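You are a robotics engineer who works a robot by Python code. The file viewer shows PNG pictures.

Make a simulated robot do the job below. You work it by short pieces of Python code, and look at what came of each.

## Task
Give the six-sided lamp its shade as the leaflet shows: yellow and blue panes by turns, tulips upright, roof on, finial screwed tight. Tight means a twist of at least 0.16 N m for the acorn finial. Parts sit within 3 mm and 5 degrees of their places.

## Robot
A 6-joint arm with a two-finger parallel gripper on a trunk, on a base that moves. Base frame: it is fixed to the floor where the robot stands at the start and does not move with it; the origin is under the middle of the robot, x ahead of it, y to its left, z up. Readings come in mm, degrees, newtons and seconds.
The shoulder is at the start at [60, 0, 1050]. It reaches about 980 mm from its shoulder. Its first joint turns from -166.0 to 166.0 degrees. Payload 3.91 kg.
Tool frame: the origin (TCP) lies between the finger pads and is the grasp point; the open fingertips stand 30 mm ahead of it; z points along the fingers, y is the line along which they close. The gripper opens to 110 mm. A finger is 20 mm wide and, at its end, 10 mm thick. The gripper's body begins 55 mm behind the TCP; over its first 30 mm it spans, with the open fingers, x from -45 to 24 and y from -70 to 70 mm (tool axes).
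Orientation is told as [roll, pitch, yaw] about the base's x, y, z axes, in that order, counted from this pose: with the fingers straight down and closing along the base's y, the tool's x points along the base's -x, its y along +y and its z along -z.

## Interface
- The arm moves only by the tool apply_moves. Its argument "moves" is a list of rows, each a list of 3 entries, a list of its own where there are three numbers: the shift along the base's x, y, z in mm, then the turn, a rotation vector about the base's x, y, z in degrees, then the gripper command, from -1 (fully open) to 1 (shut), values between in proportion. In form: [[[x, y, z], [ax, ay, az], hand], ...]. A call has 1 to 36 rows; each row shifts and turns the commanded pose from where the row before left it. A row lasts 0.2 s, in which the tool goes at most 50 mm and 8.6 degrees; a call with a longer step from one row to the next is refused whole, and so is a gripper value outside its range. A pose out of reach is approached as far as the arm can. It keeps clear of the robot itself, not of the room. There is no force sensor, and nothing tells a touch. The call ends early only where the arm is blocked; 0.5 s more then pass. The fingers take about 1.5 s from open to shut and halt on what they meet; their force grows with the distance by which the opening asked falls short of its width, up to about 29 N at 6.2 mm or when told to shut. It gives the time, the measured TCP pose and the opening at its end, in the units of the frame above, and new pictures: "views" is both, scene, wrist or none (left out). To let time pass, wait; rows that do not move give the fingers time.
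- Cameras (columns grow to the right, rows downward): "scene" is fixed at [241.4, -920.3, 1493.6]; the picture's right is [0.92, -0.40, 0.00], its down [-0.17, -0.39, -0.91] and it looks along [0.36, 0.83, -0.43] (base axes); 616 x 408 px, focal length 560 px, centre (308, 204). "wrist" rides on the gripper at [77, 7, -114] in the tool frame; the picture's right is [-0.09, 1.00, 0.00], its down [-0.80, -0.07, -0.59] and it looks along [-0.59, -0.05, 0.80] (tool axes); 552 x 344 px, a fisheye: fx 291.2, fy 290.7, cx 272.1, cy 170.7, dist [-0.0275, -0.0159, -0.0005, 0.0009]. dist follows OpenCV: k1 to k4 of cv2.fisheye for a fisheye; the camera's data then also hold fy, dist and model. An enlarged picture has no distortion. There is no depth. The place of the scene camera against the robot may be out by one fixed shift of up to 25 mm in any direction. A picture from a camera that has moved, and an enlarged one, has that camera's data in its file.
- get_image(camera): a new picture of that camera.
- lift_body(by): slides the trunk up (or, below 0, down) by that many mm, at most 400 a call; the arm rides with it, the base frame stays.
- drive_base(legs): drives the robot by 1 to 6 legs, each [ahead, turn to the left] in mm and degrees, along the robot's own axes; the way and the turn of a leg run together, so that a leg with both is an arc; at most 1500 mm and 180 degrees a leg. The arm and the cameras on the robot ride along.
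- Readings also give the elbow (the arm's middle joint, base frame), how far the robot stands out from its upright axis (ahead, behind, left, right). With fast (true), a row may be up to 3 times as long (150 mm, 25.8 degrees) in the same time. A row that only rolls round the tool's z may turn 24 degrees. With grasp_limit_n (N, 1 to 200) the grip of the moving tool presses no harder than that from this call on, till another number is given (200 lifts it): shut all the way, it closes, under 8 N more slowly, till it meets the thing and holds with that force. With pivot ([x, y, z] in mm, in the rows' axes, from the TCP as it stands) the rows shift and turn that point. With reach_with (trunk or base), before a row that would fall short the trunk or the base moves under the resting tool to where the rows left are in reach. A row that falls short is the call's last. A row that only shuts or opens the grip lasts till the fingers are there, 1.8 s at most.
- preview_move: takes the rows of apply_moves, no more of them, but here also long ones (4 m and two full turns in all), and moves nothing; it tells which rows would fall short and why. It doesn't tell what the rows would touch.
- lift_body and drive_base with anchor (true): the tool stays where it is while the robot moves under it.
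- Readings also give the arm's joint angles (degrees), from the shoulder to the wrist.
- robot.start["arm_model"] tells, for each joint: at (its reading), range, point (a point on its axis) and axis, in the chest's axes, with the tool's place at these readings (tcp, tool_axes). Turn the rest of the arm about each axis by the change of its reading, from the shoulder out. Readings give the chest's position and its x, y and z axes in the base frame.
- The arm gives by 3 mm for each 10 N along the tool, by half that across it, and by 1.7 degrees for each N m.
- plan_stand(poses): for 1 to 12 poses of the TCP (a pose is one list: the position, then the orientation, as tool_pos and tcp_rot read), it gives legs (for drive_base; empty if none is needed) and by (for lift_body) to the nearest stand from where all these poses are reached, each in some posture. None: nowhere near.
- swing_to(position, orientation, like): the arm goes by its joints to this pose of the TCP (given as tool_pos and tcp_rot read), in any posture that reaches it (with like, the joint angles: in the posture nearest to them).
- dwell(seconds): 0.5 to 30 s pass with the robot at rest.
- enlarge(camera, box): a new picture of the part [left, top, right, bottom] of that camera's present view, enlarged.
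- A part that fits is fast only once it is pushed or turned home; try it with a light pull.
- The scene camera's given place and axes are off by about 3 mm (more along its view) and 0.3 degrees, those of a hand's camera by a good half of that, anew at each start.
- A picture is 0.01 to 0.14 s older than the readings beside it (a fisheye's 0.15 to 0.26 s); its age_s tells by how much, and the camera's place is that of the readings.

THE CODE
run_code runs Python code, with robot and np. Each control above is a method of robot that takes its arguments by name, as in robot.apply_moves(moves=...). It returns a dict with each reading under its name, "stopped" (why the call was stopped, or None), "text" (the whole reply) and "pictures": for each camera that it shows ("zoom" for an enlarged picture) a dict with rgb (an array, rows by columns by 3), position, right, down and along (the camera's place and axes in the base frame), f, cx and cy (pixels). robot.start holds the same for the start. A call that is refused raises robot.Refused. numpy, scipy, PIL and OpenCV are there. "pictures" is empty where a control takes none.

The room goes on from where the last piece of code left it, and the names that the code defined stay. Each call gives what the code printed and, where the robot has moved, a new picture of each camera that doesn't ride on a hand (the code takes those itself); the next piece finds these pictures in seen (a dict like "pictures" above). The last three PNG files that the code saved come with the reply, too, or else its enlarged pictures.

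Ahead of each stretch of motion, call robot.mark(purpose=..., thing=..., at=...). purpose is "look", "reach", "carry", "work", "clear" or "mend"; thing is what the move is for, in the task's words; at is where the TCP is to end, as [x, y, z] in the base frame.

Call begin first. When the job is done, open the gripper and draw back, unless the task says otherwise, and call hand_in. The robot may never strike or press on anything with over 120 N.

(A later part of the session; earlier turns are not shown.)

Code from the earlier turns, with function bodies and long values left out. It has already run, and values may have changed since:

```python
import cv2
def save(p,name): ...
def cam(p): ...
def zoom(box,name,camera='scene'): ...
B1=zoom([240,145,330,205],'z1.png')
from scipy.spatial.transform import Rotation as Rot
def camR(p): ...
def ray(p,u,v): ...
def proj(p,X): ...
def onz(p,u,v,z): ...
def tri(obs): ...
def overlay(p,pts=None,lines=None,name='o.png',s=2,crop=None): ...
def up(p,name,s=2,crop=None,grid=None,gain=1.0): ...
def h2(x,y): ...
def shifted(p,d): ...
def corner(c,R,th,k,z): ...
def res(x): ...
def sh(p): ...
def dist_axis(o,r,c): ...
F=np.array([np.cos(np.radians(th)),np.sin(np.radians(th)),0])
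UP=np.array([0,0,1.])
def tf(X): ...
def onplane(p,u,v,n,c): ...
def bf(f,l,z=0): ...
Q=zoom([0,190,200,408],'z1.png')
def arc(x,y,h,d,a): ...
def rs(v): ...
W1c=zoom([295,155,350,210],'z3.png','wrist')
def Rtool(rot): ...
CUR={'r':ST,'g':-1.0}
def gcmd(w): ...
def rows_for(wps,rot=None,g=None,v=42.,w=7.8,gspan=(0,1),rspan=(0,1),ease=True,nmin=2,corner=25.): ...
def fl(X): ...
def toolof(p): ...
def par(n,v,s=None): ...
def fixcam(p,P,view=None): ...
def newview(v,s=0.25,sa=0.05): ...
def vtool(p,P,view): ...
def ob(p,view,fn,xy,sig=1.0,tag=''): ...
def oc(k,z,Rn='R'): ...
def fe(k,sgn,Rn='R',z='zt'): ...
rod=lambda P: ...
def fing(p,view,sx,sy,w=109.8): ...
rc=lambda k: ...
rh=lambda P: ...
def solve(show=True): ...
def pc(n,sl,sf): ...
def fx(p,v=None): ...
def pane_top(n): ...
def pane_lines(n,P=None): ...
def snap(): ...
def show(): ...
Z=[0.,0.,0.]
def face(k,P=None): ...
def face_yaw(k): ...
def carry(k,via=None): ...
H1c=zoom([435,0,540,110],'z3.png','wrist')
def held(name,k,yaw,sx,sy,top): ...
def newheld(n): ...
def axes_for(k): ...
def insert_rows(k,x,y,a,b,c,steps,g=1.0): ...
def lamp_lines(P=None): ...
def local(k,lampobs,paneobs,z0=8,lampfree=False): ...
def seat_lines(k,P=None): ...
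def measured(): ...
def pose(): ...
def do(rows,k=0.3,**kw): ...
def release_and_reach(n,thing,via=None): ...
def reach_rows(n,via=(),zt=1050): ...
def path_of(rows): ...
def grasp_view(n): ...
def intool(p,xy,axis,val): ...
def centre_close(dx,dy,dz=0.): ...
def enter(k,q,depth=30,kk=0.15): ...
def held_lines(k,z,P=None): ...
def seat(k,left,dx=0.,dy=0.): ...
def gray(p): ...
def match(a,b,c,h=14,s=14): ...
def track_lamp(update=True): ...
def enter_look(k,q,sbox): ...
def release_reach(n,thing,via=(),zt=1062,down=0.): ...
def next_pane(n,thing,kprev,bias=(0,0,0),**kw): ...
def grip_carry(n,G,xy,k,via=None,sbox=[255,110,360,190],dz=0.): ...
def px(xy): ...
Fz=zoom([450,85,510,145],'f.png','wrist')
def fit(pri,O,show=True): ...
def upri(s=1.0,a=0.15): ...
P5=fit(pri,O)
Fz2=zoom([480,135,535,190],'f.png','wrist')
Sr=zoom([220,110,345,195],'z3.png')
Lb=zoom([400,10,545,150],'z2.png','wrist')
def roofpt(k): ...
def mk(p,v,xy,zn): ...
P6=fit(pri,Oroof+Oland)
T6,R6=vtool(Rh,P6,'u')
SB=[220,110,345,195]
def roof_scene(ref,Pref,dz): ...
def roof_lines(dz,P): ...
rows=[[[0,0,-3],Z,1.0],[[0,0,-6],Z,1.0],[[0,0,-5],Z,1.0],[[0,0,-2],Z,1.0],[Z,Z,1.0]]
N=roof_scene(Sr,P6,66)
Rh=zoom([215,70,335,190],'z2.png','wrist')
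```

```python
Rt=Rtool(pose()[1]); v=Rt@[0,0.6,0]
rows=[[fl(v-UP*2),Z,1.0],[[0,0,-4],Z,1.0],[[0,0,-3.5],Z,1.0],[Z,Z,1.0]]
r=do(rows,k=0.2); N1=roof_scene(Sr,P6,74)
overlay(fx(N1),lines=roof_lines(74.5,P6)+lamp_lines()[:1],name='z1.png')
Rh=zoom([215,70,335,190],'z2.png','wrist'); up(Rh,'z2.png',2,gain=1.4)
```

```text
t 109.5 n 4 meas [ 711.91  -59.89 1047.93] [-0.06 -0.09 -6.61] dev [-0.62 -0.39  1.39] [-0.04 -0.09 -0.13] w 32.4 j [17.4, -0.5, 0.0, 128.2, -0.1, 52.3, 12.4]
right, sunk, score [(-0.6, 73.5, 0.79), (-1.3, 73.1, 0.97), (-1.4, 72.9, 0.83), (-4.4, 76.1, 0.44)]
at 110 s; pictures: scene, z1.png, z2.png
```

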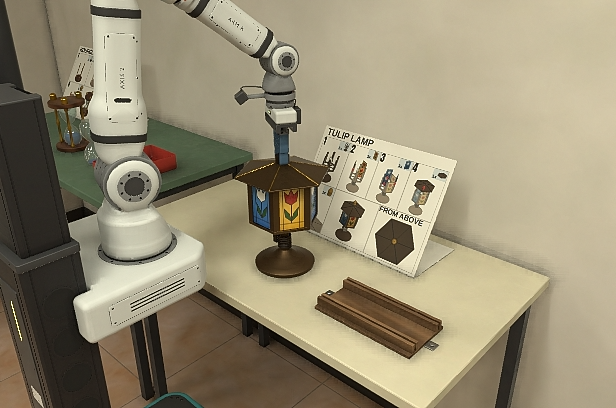

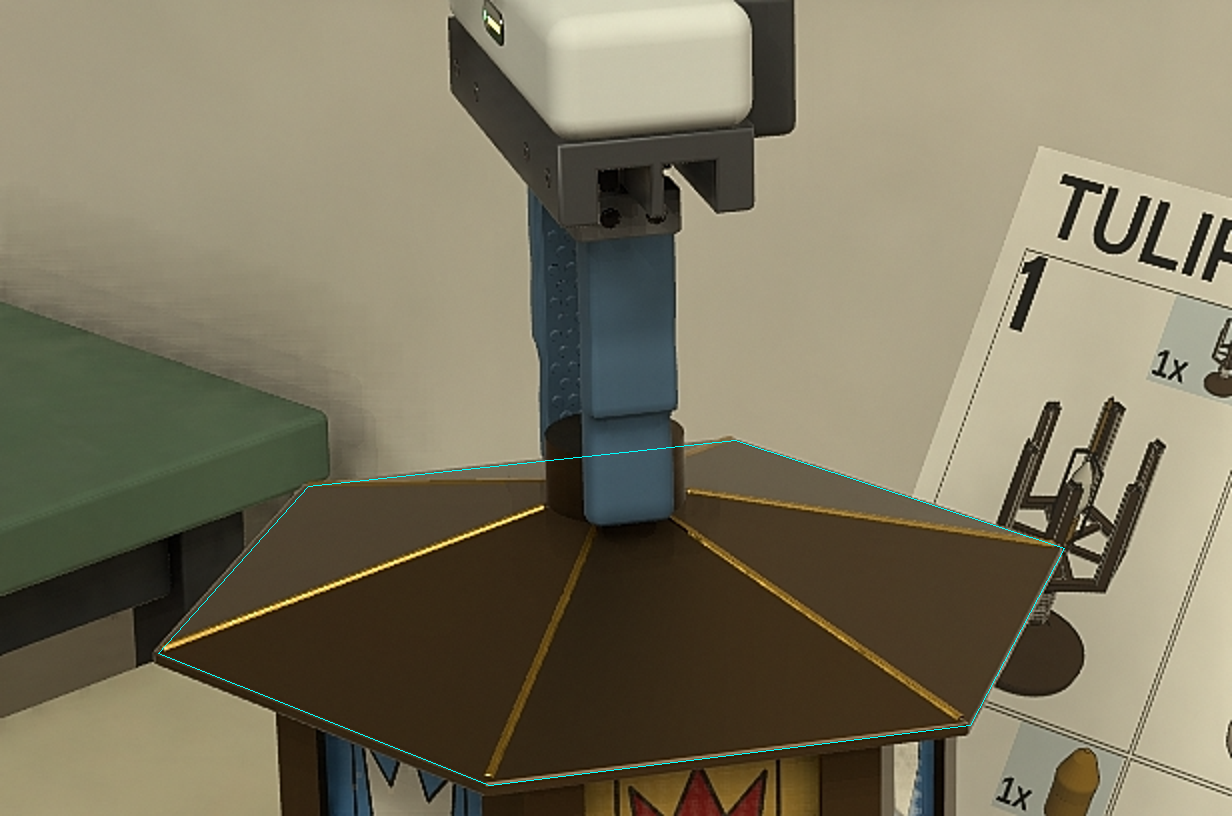

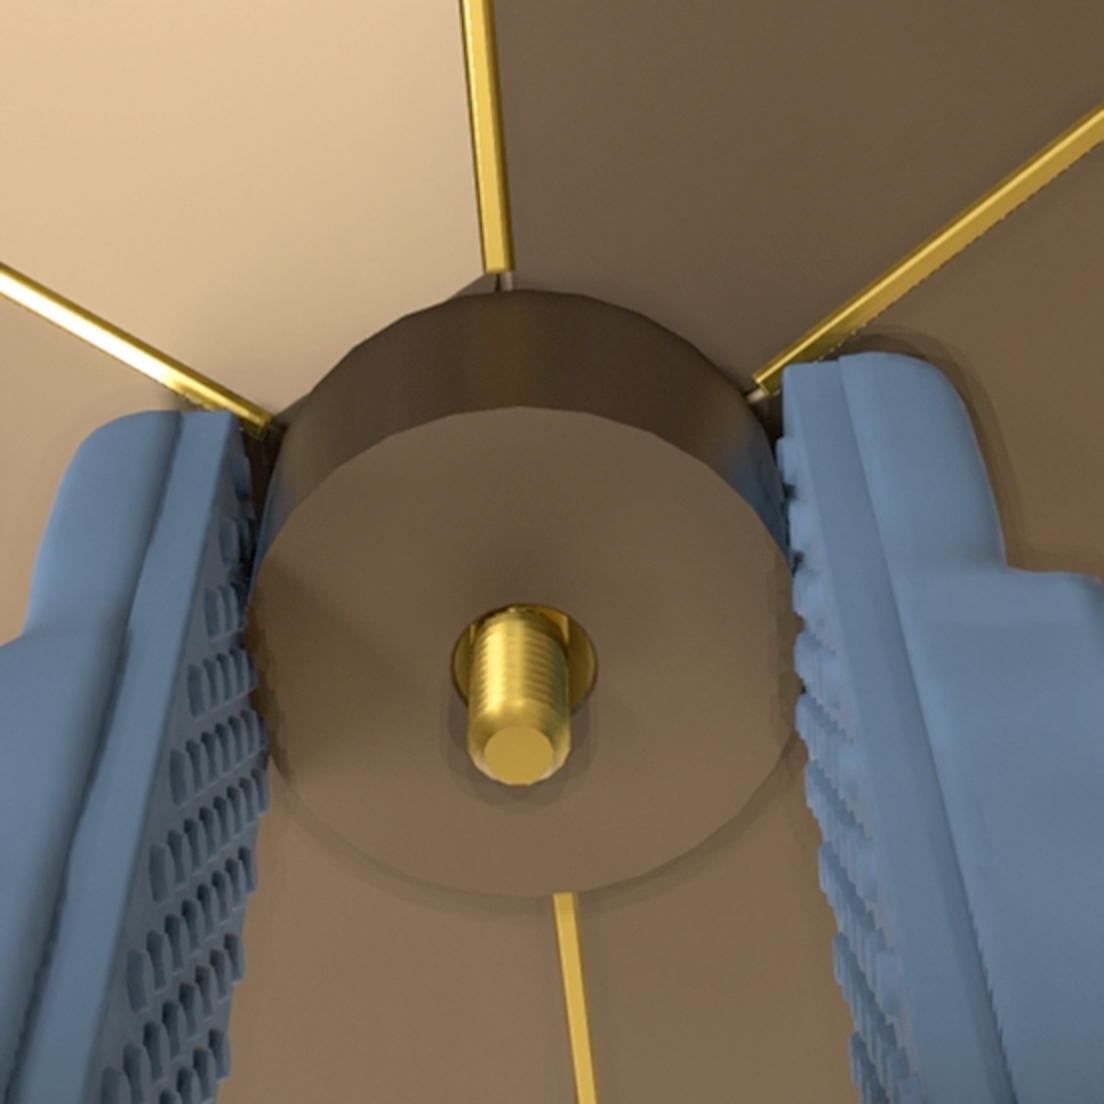

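```python
robot.mark(purpose='work',thing='roof',at=fl(pose()[0]-[0,0,2.5]))
r=do([[[0,0,-2.5],Z,1.0],[Z,Z,1.0],[Z,Z,1.0]],k=0.0); N2=roof_scene(Sr,P6,74)
Rh2=zoom([215,70,335,190],'z2.png','wrist'); print(match(gray(Rh),gray(Rh2),(259,375),(28,20),14))
```

```text
t 110.2 n 3 meas [ 711.89  -59.99 1047.95] [-0.05 -0.11 -6.62] dev [-0.52 -0.4   3.62] [-0.03 -0.08 -0.11] w 32.4 j [17.4, -0.5, 0.0, 128.2, -0.1, 52.3, 12.4]
right, sunk, score [(-0.6, 73.5, 0.79), (-1.3, 73.1, 0.97), (-1.4, 72.9, 0.81), (5.3, 81.4, 0.44)]
(array([-1.13,  6.38], dtype=float32), 0.9837647676467896)
at 110 s; pictures: scene, z2.png
```

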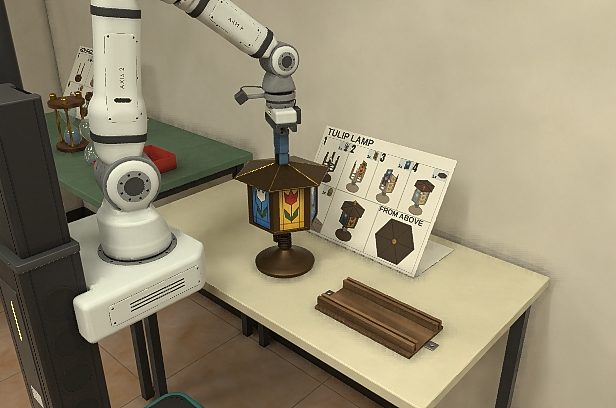

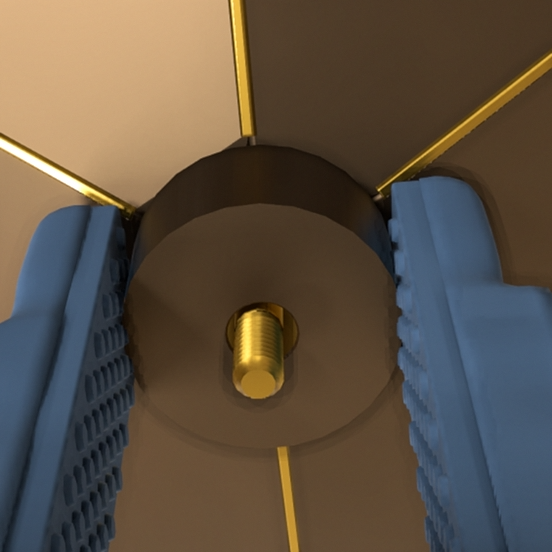

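```python
Wc=zoom([55,185,125,235],'z1.png'); up(Wc,'z1.png',2,gain=1.6)
Ar=zoom([215,35,345,140],'z2.png')
T_=pose()[0]+[0,0,3.5]; a=np.linspace(0,2*np.pi,50)
overlay(fx(Ar),lines=[np.stack([T_[0]+r_*np.cos(a),T_[1]+r_*np.sin(a),T_[2]+h+0*a],1) for r_,h in [(45,110),(45,150),(50,205)]]+[[T_,T_+[0,0,300]]],name='z2.png')
qb=fx(B1); FC=bf(1071.3,321.8)[:2]; n=np.r_[FC-qb['position'][:2],0]; n/=np.linalg.norm(n)
for xy in [(476,512),(565,510),(474,462),(469,437),(568,435),(482,408),(555,406),(503,384),(535,384),(518,377)]:
    X=onplane(qb,*px(xy),n,np.r_[FC,0]@n); print(xy,round(float((X[:2]-FC)@np.array([n[1],-n[0]])),1),round(float(X[2]),1))
```

```text
(476, 512) -10.3 740.6
(565, 510) 11.9 740.5
(474, 462) -10.5 754.1
(469, 437) -11.5 760.9
(568, 435) 13.1 760.7
(482, 408) -8.1 768.5
(555, 406) 10.0 768.6
(503, 384) -2.7 774.8
(535, 384) 5.2 774.6
(518, 377) 1.0 776.6
at 110 s; pictures: z1.png, z2.png
```

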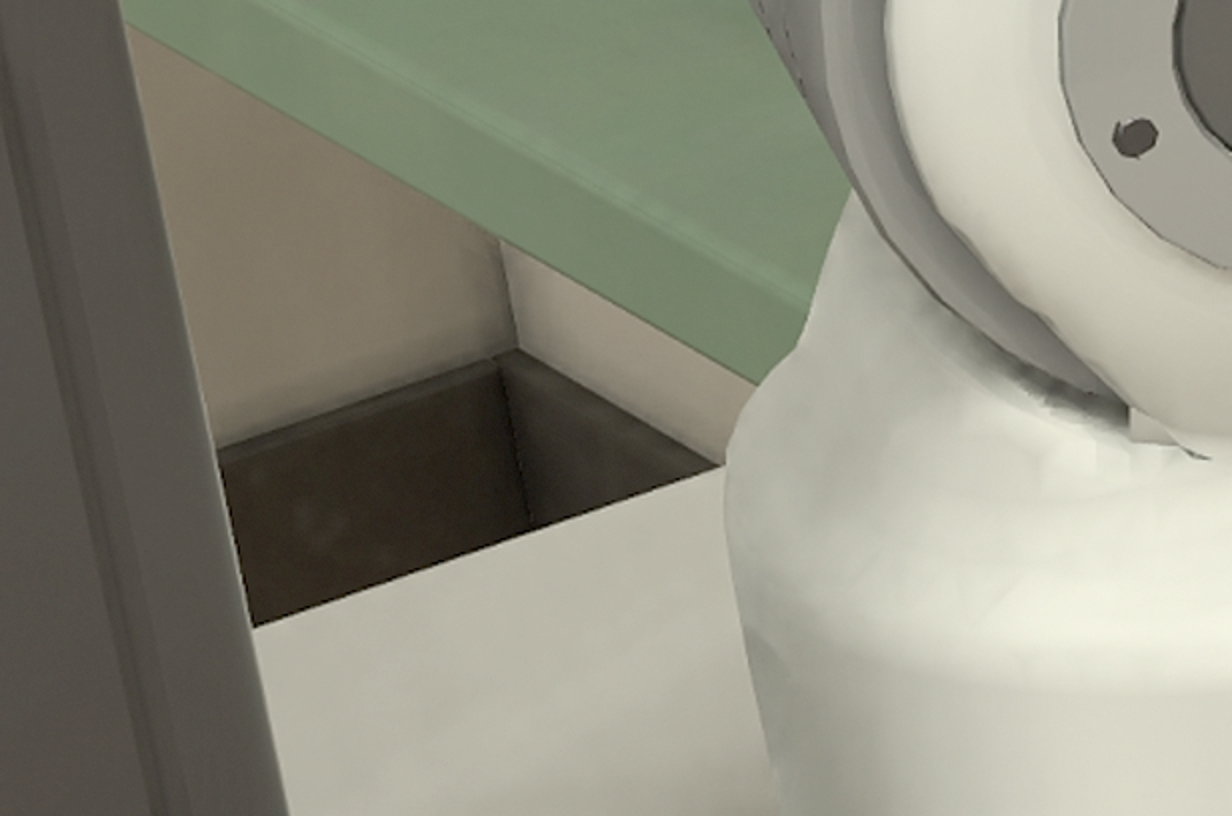

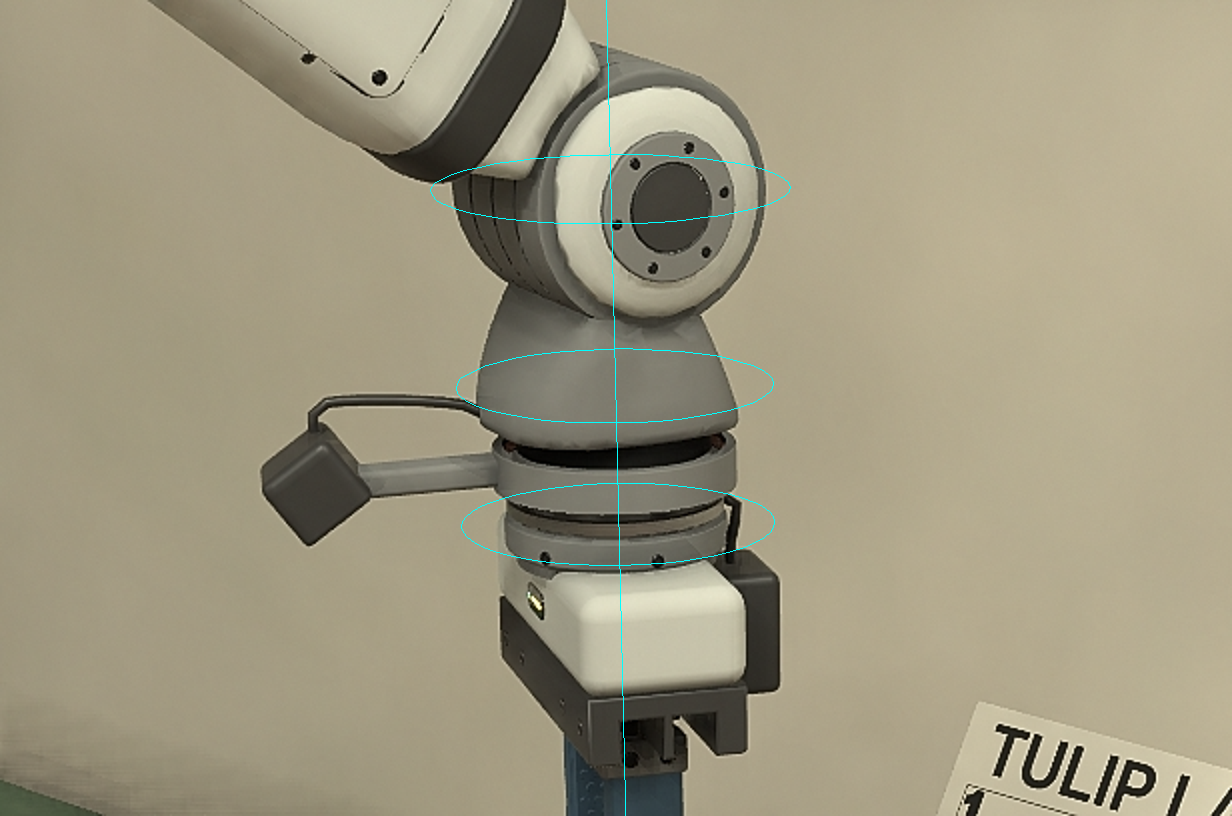

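```python
qc=fx(Wc); Xb=onplane(qc,*px((499,362)),F,1118.8); print(tf(Xb), tf(onz(qc,*px((519,348)),Xb[2])))
P6l=P6; qw=fixcam(Lb,P6,'u'); qh=fx(H1c,'v4')
print('foot',[tf(onz(qw,*px(xy),0)) for xy in [(779,497),(886,424)]],[tf(onz(qh,*px(xy),0)) for xy in [(925,462),(1058,379)]])
for z in (Xb[2]-3,Xb[2],Xb[2]+3):
    print(z,'top',[tf(onz(qw,*px(xy),z))[:2] for xy in [(773,535),(878,466)]],[tf(onz(qh,*px(xy),z))[:2] for xy in [(913,515),(1043,432)]],[tf(onz(fx(Q),*px(xy),z))[:2] for xy in [(565,254),(900,458),(1230,652)]])
def fin_lines(c,z0=740.3):
    a=np.linspace(0,2*np.pi,40)
    return [np.stack([c[0]+r_*np.cos(a),c[1]+r_*np.sin(a),z0+h+0*a],1) for r_,h in [(11.3,0),(11.3,13),(12.3,21),(8.5,29),(2,37)]]
FC=bf(1072,321.3)[:2]
overlay(fixcam(Fz,P5,'u'),lines=fin_lines(FC),name='z1.png'); overlay(fx(Fz2),lines=fin_lines(FC),name='z2.png'); overlay(fx(W1c,'v1'),lines=fin_lines(FC),name='z3.png')
```

```text
[1118.8  1967.34  104.52] [1129.19 1972.85  104.52]
foot [array([1121.83, 1175.96,    0.  ]), array([1118.71, 1290.46,    0.  ])] [array([1115.9 , 1282.08,    0.  ]), array([1118.27, 1397.56,    0.  ])]
101.51909179461882 top [array([1126.24, 1076.64]), array([1124.39, 1183.31])] [array([1125.75, 1169.82]), array([1123.31, 1276.33])] [array([1059.98, 1194.89]), array([1057.36,  546.3 ]), array([1062.86,   76.35])]
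104.51909179461882 top [array([1124.98, 1073.75]), array([1123.14, 1180.14])] [array([1124.4 , 1166.49]), array([1121.97, 1272.72])] [array([1057.35, 1190.28]), array([1054.73,  543.09]), array([1060.22,   74.17])]
107.51909179461882 top [array([1123.73, 1070.86]), array([1121.89, 1176.96])] [array([1123.05, 1163.16]), array([1120.62, 1269.1 ])] [array([1054.71, 1185.67]), array([1052.1 ,  539.89]), array([1057.57,   71.98])]
at 110 s; pictures: z1.png, z2.png, z3.png
```

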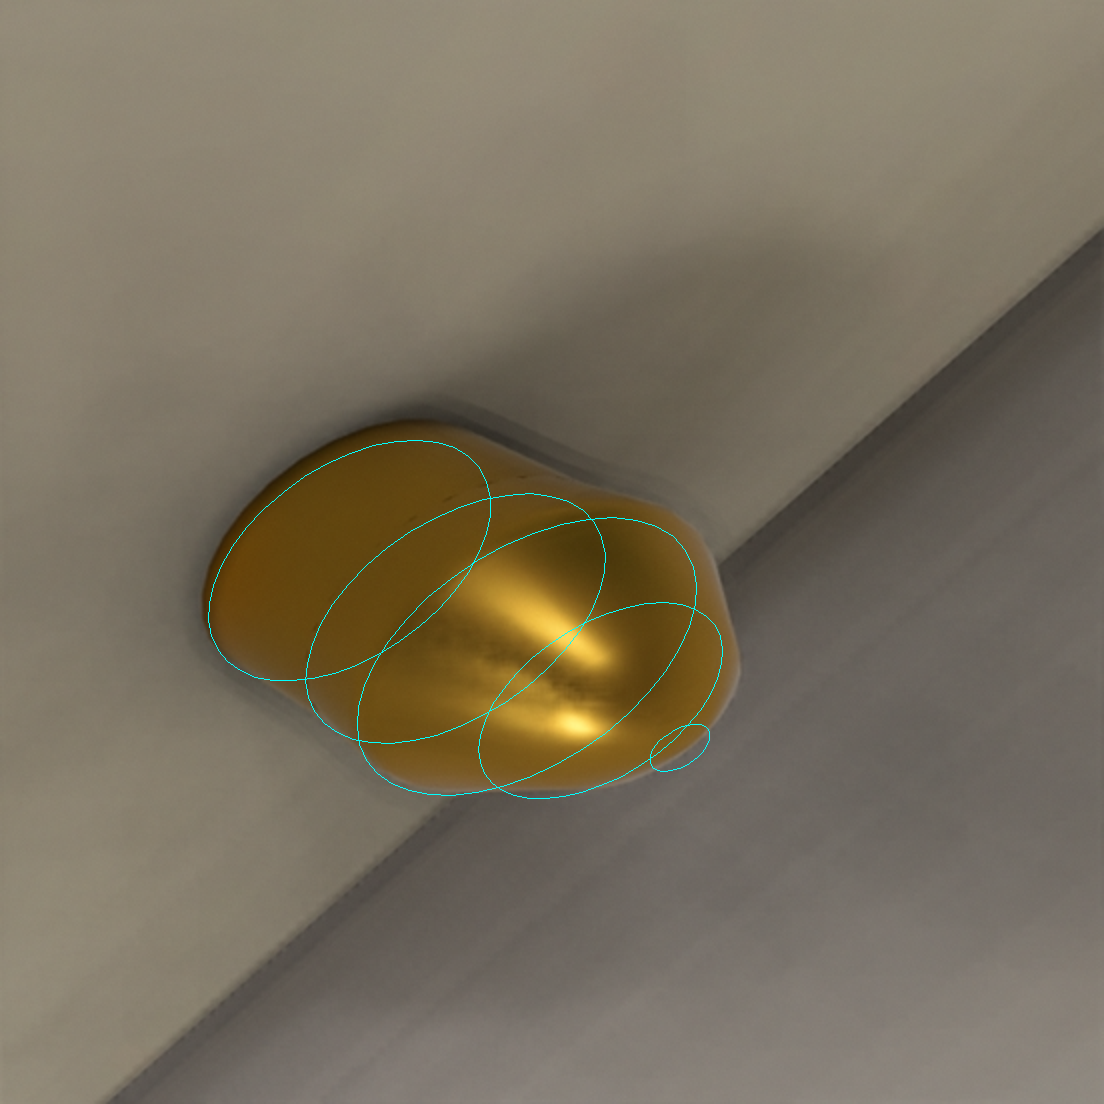

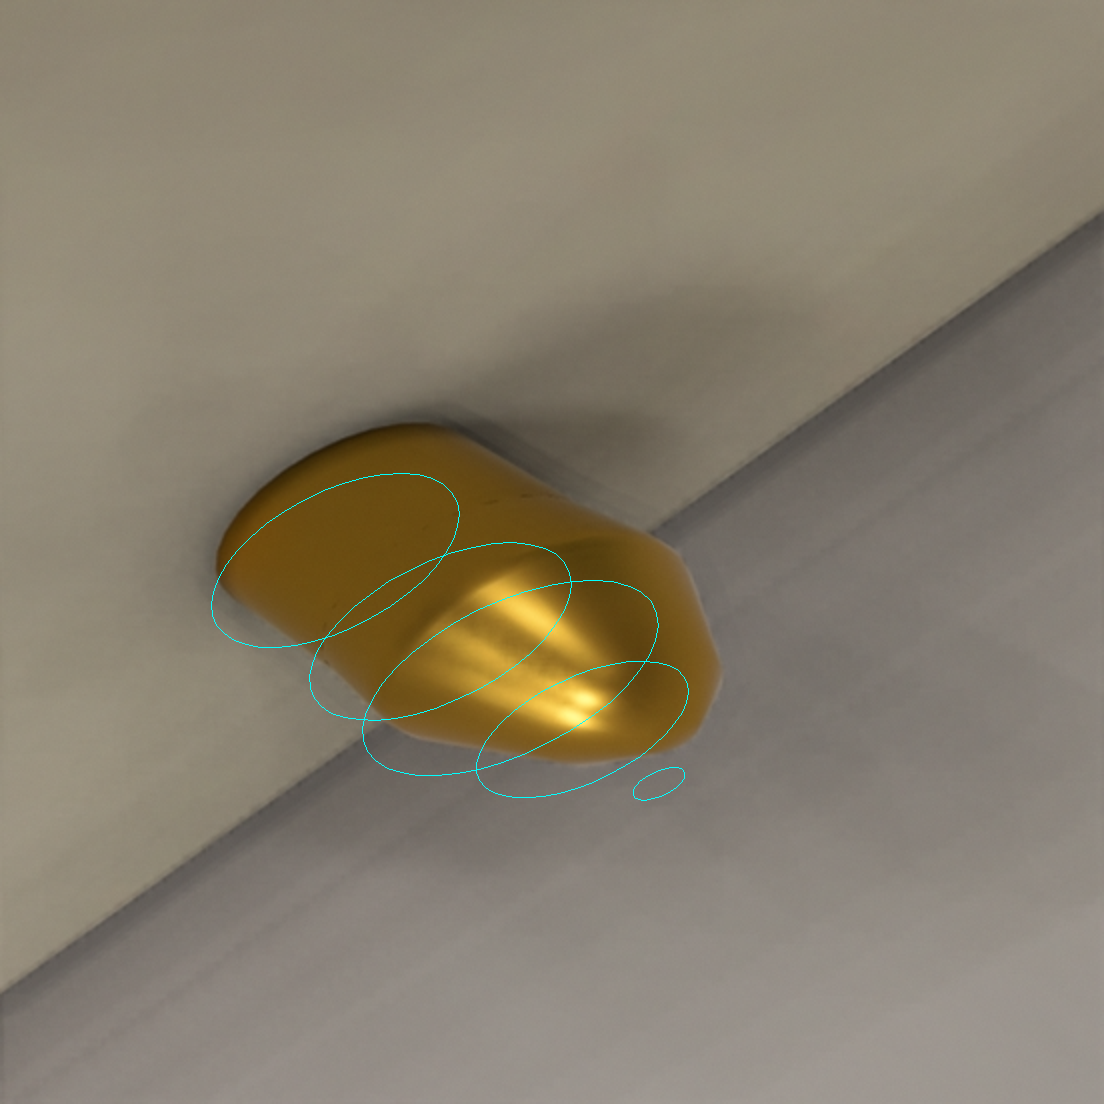

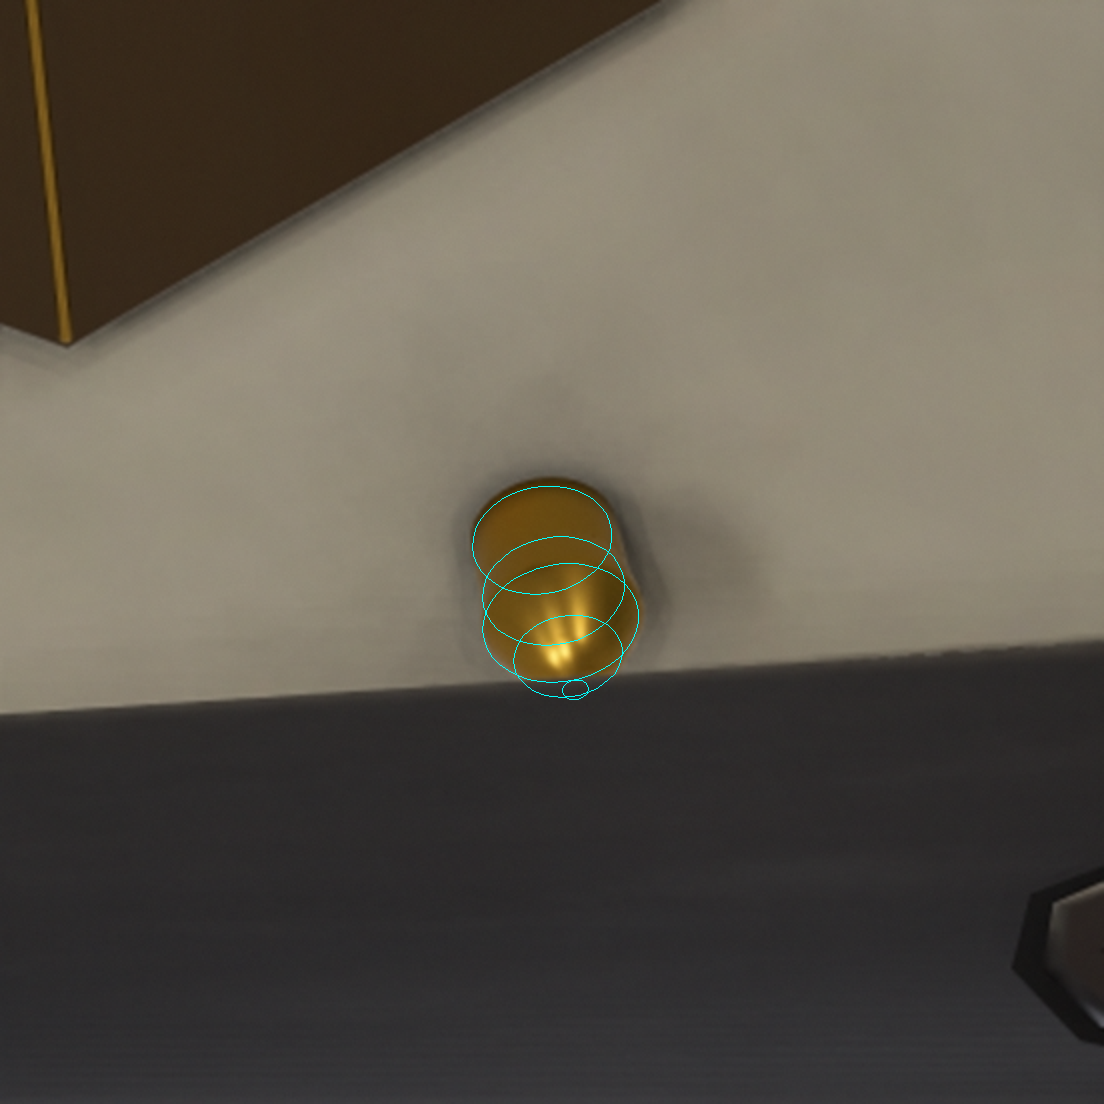

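```python
p0,_=pose(); robot.mark(purpose='clear',thing='roof',at=fl(p0+[0,0,45]))
do([[[0,0,2.5],Z,gcmd(48)],[[0,0,1.],Z,gcmd(48)]],k=0.2)
FC=bf(1070.8,323)[:2]; ZT=740.3; RING=14.0
rotF=[0,-4,24.1]; RF=Rtool(rotF)
tgF=np.r_[FC,ZT+21]-RF@[0,0,RING]; print(tf(tgF))
robot.mark(purpose='reach',thing='acorn finial',at=fl(tgF))
p0,_=pose(); hov=tgF+[0,0,42]-F*6
w=[np.r_[p0[:2],1098],bf(820,130,1085),bf(1035,312,900),hov]
rows=rows_for(w,rot=rotF,g=gcmd(46),corner=[22,70,50],rspan=(0.1,0.8)); rows+=[[Z,Z,rows[-1][2]]]
print(path_of(rows)); pv=robot.preview_move(moves=rows)['text']; print(pv)
if pv.startswith('every row'):
    r=do(rows,k=0.4)
    Fa=zoom([225,55,325,155],'z1.png','wrist'); overlay(fx(Fa),lines=fin_lines(FC),name='z1.png'); up(CUR['p'],'w.png',2,gain=1.2)
    Sf=zoom([225,95,345,200],'z2.png'); up(Sf,'z2.png',2,gain=1.3)
```

```text
t 111.0 n 2 meas [ 711.06  -60.2  1047.48] [-0.12  0.02 -6.19] dev [-1.34 -0.62 -0.35] [-0.08  0.06  0.32] w 48.6 j [17.4, -0.4, 0.0, 128.2, -0.2, 52.2, 12.1]
[1069.82  323.    775.27]
[[ 712.14  -59.71 1058.64]
 [ 712.48  -59.09 1083.08]
 [ 727.98  -31.83 1096.09]
 [ 748.12    3.58 1093.66]
 [ 768.26   39.   1091.24]
 [ 788.46   74.37 1088.67]
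 [ 810.33  108.14 1082.24]
 [ 834.48  138.32 1069.35]
 [ 860.06  163.76 1050.41]
 [ 886.09  185.94 1028.13]
 [ 912.12  207.98 1005.73]
 [ 938.16  230.03  983.33]
 [ 964.2   252.07  960.92]
 [ 990.24  274.11  938.52]
 [1015.87  295.49  915.09]
 [1037.77  311.37  884.75]
 [1052.28  318.6   850.41]
 [1060.27  321.65  827.46]
 [1063.82  323.    817.27]
 [1063.82  323.    817.27]]
every row is in reach
t 115.2 n 20 meas [1061.8   325.42  814.54] [-0.16 -3.82 24.05] dev [-2.02  2.42 -2.73] [-0.22  0.09 -0.06] w 46.4 j [-23.3, 66.8, 0.0, 53.3, -1.9, 56.5, 23.3]
at 115 s; pictures: scene, z1.png, w.png, z2.png
```

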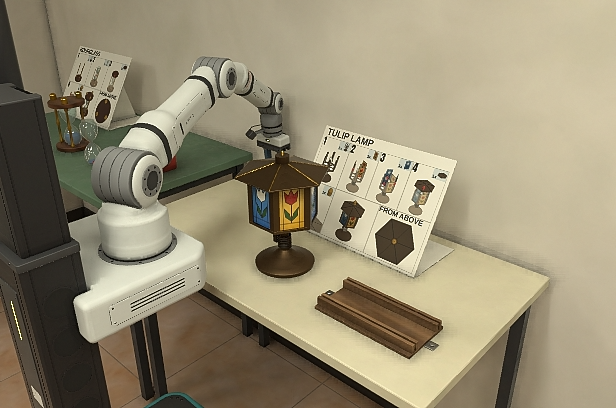

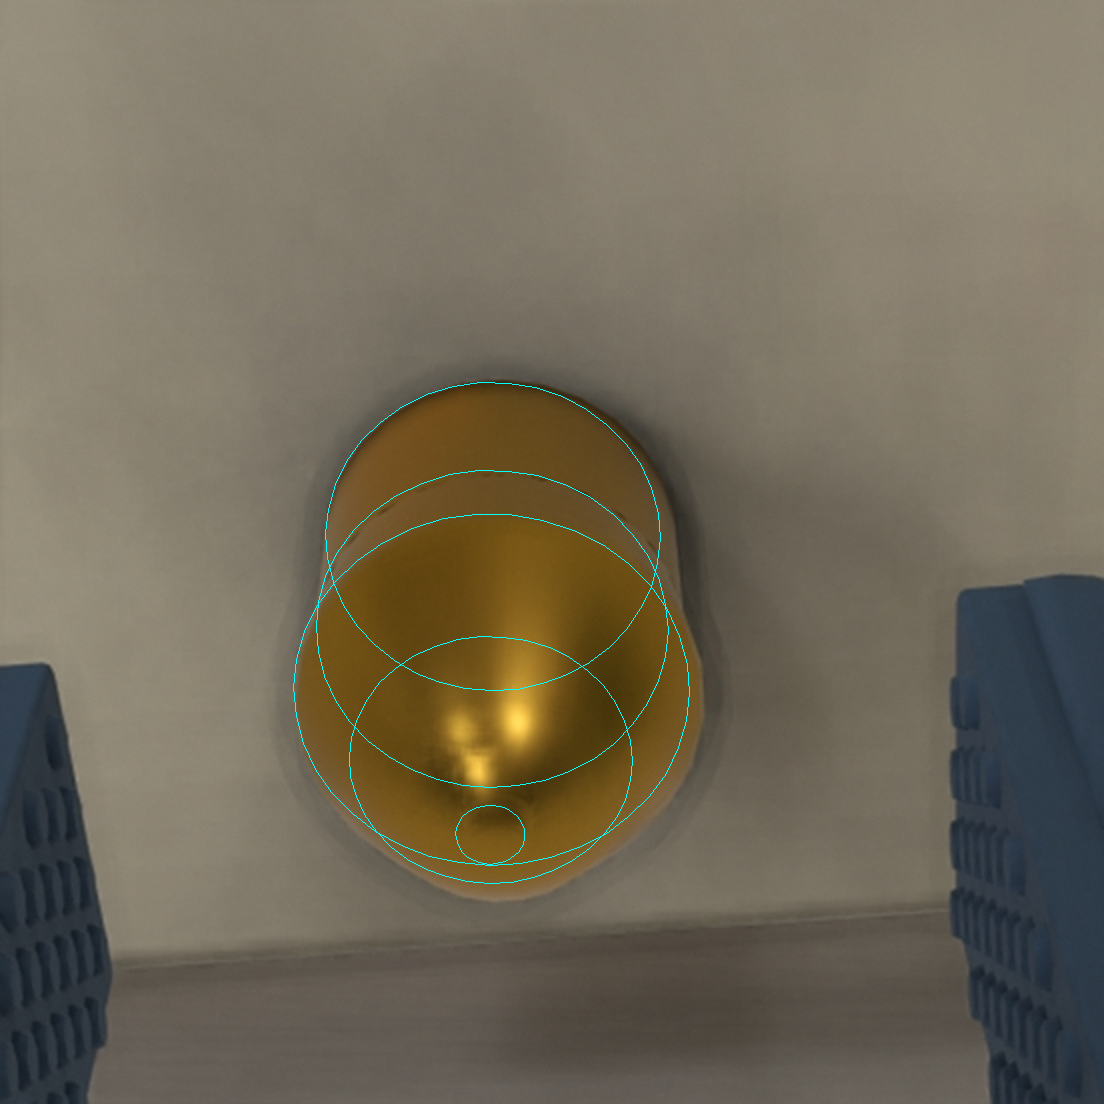

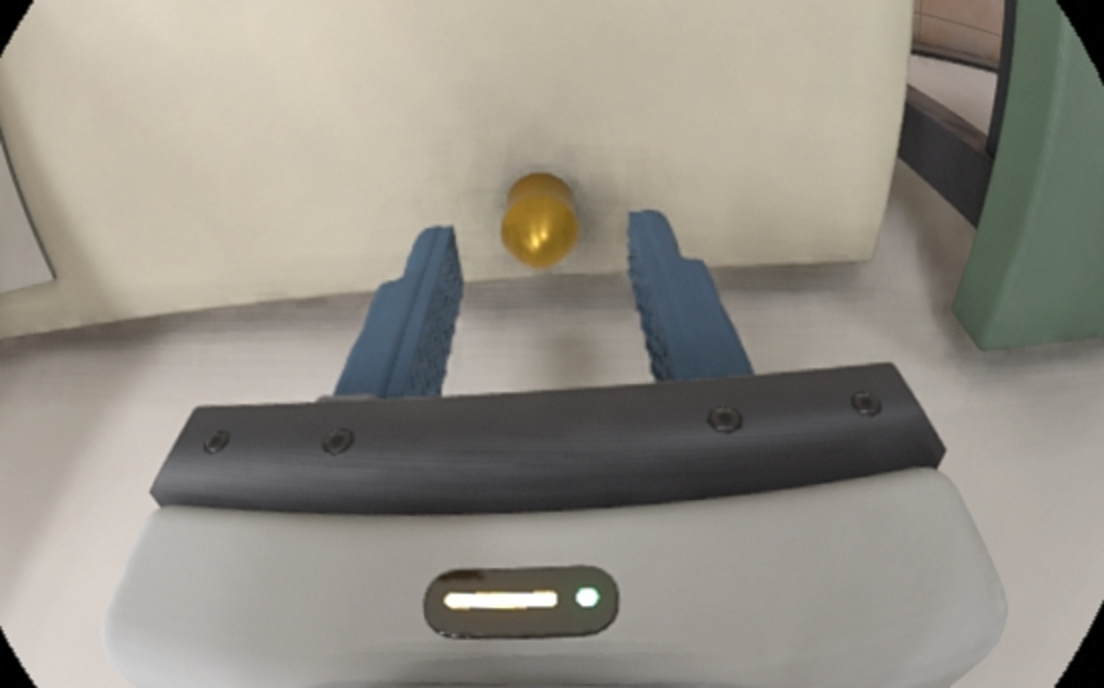

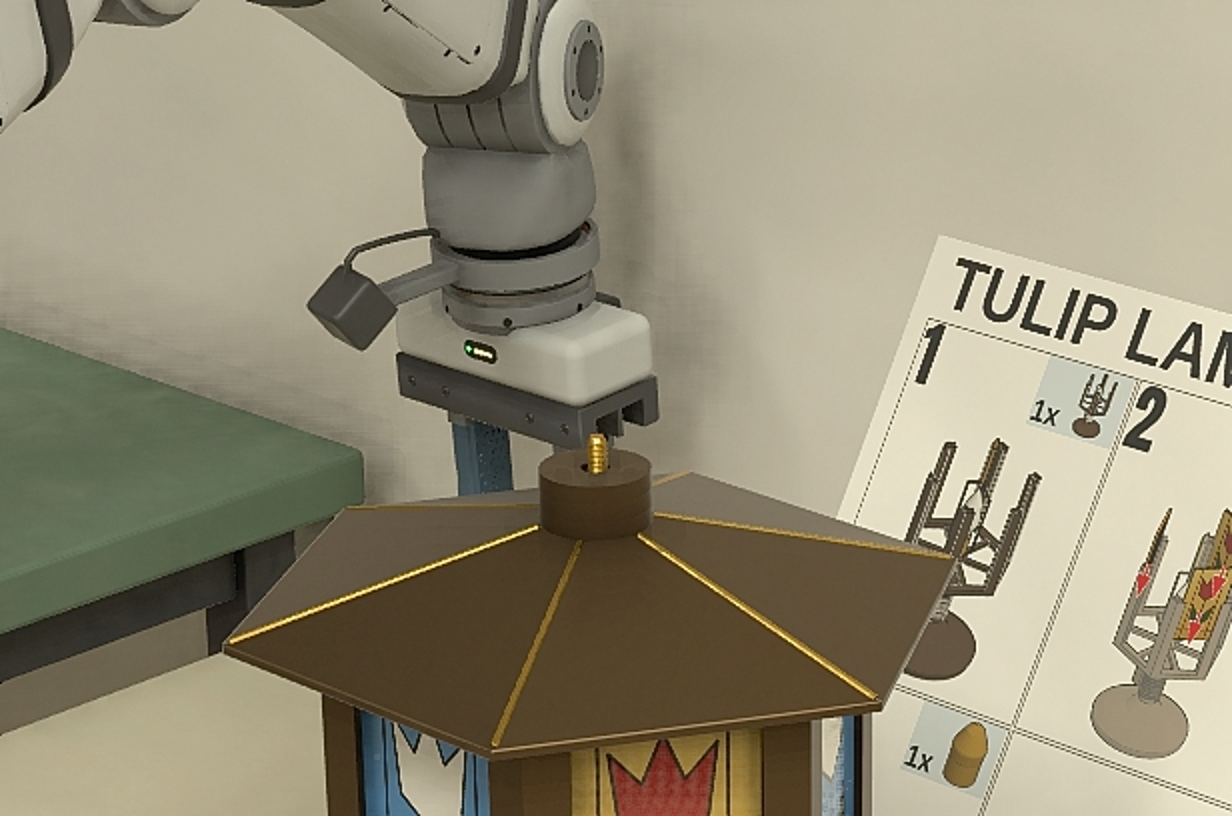

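```python
Wb=zoom([450,5,505,50],'z1.png','wrist'); up(Wb,'z1.png',2,gain=1.4)
ls=[[bf(f_,l_,z_) for l_ in (900,2000)] for f_,z_ in [(1123,104.5),(1112.6,104.5),(1112.6,0)]]
overlay(fx(Wb),lines=ls,name='z1.png')
def fin_lines(c,z0=740.3):
    a=np.linspace(0,2*np.pi,40)
    return [np.stack([c[0]+r_*np.cos(a),c[1]+r_*np.sin(a),z0+h+0*a],1) for r_,h in [(11.6,0),(11.6,13),(12.7,21),(9.1,29),(2,36.5)]]
overlay(fx(Fa),lines=fin_lines(bf(1071.2,323.4)),name='z2.png')
```

```text
at 115 s; pictures: z1.png, z2.png
```

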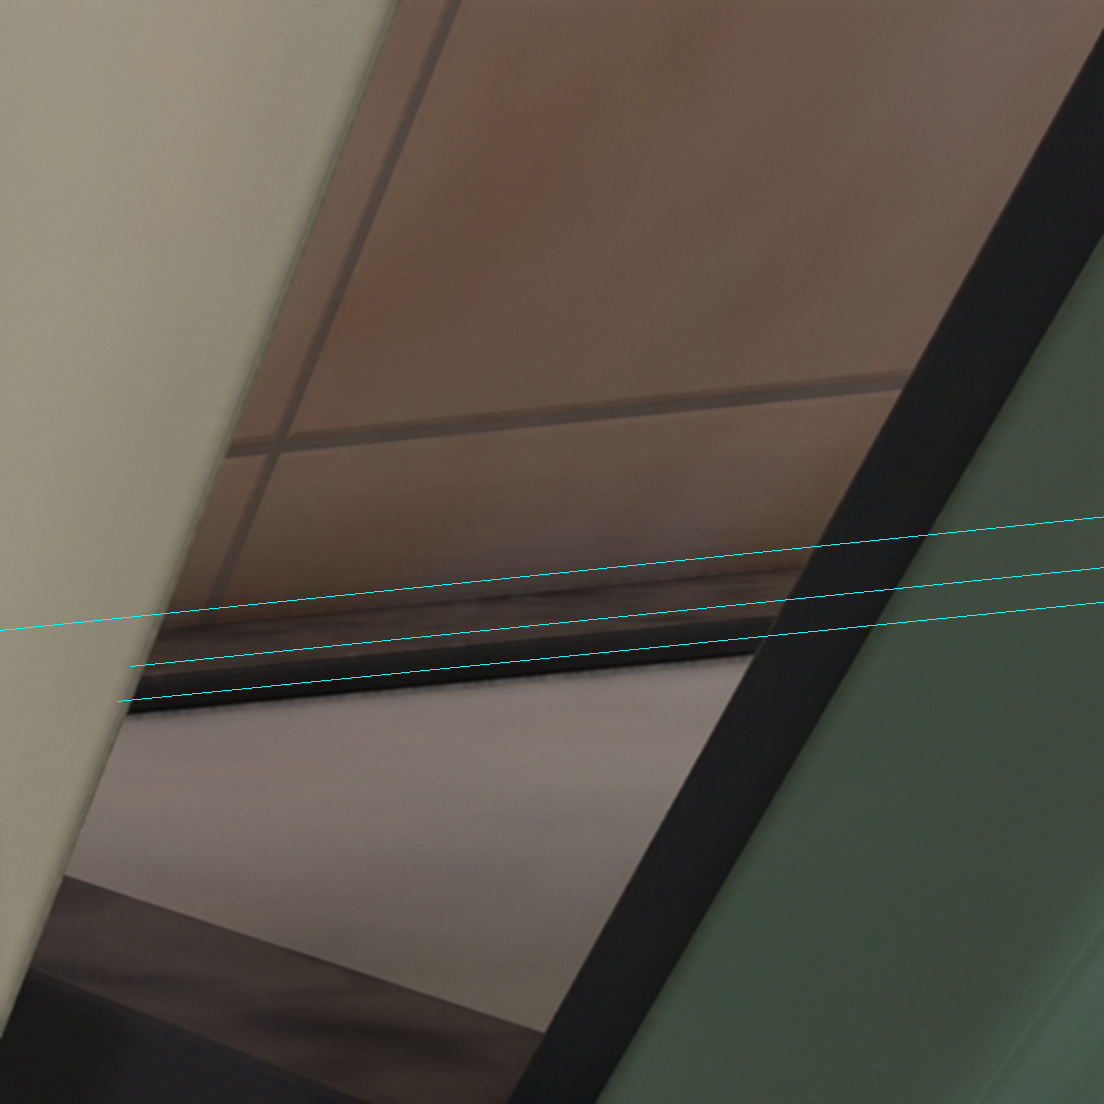

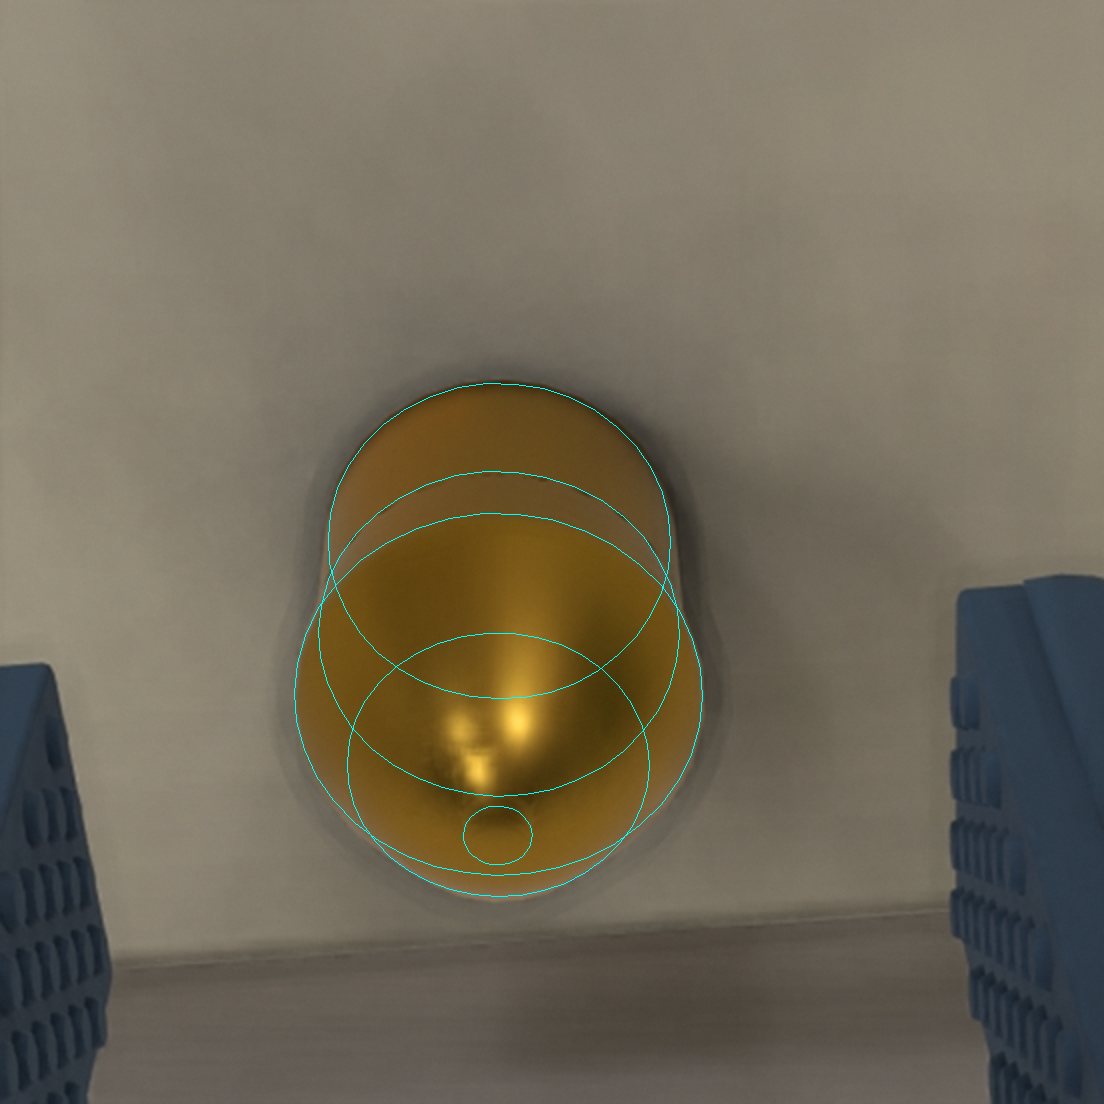

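```python
CUR['T'],_=toolof(Fa); FC=bf(1071.2,323.4)[:2]
tgF=np.r_[FC,ZT+21]-RF@[0,0,RING]
rows=rows_for([tgF+[0,0,14],tgF],rot=rotF,g=gcmd(38),v=14,corner=8); rows+=[[Z,Z,rows[-1][2]]]
r=do(rows,k=0.3)
Fb=zoom([225,75,325,175],'z1.png','wrist'); overlay(fx(Fb),lines=fin_lines(FC),name='z1.png')
```

```text
t 117.0 n 6 meas [1072.8   320.7   777.47] [ 0.19 -4.   24.15] dev [ 2.58 -2.7   2.2 ] [0.18 0.08 0.07] w 38.3 j [-22.7, 71.7, 0.0, 49.1, -1.7, 55.4, 22.6]
at 117 s; pictures: scene, z1.png
```

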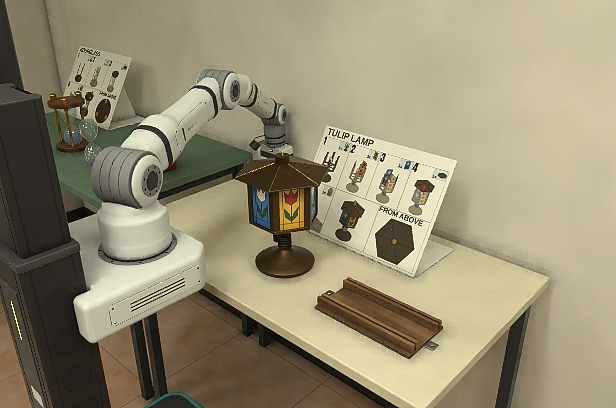

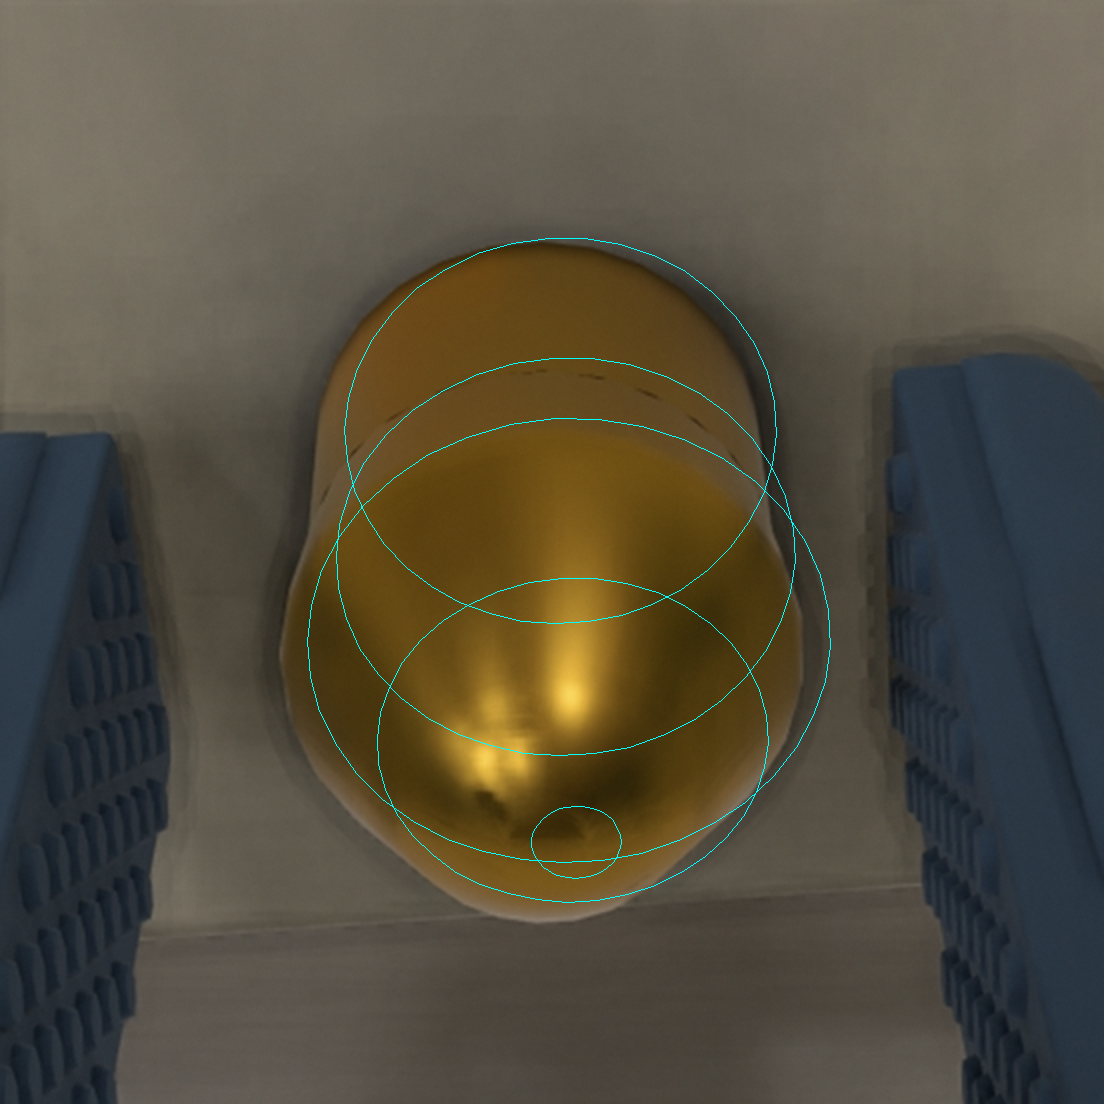

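```python
rows=[[fl(bf(-2.2,1.4,-1.3)),Z,gcmd(33)],[Z,Z,gcmd(33)],[Z,Z,1.0]]
r=do(rows,k=0.3,grasp_limit_n=20)
Fb=zoom([225,75,325,175],'z1.png','wrist')
PROF=[(11.6,0),(11.6,13),(12.7,21),(9.3,29),(2,36.5)]
def fin_tool_lines(p,ring=(0,0,RING),tilt=4.,roll=0.):
    T_,R_=toolof(p); a=np.linspace(0,2*np.pi,40); Rl=Rot.from_euler('yx',[tilt,roll],degrees=True).as_matrix()
    return [T_+(np.array(ring)+np.stack([r_*np.cos(a),r_*np.sin(a),21-h+0*a],1)@Rl.T)@R_.T for r_,h in PROF]
print(RF.T@[0,0,-1], Rot.from_euler('y',4,degrees=True).apply([0,0,1]))
overlay(fx(Fb),lines=fin_tool_lines(Fb),name='z1.png')
```

```text
t 118.0 n 3 meas [1070.65  323.58  775.91] [ 0.12 -4.09 24.08] dev [ 1.85 -0.42  1.28] [ 0.09 -0.06 -0.03] w 24.5 j [-22.9, 71.6, 0.0, 49.6, -1.7, 55.1, 22.8]
[0.07 0.   1.  ] [0.07 0.   1.  ]
at 118 s; pictures: scene, z1.png
```

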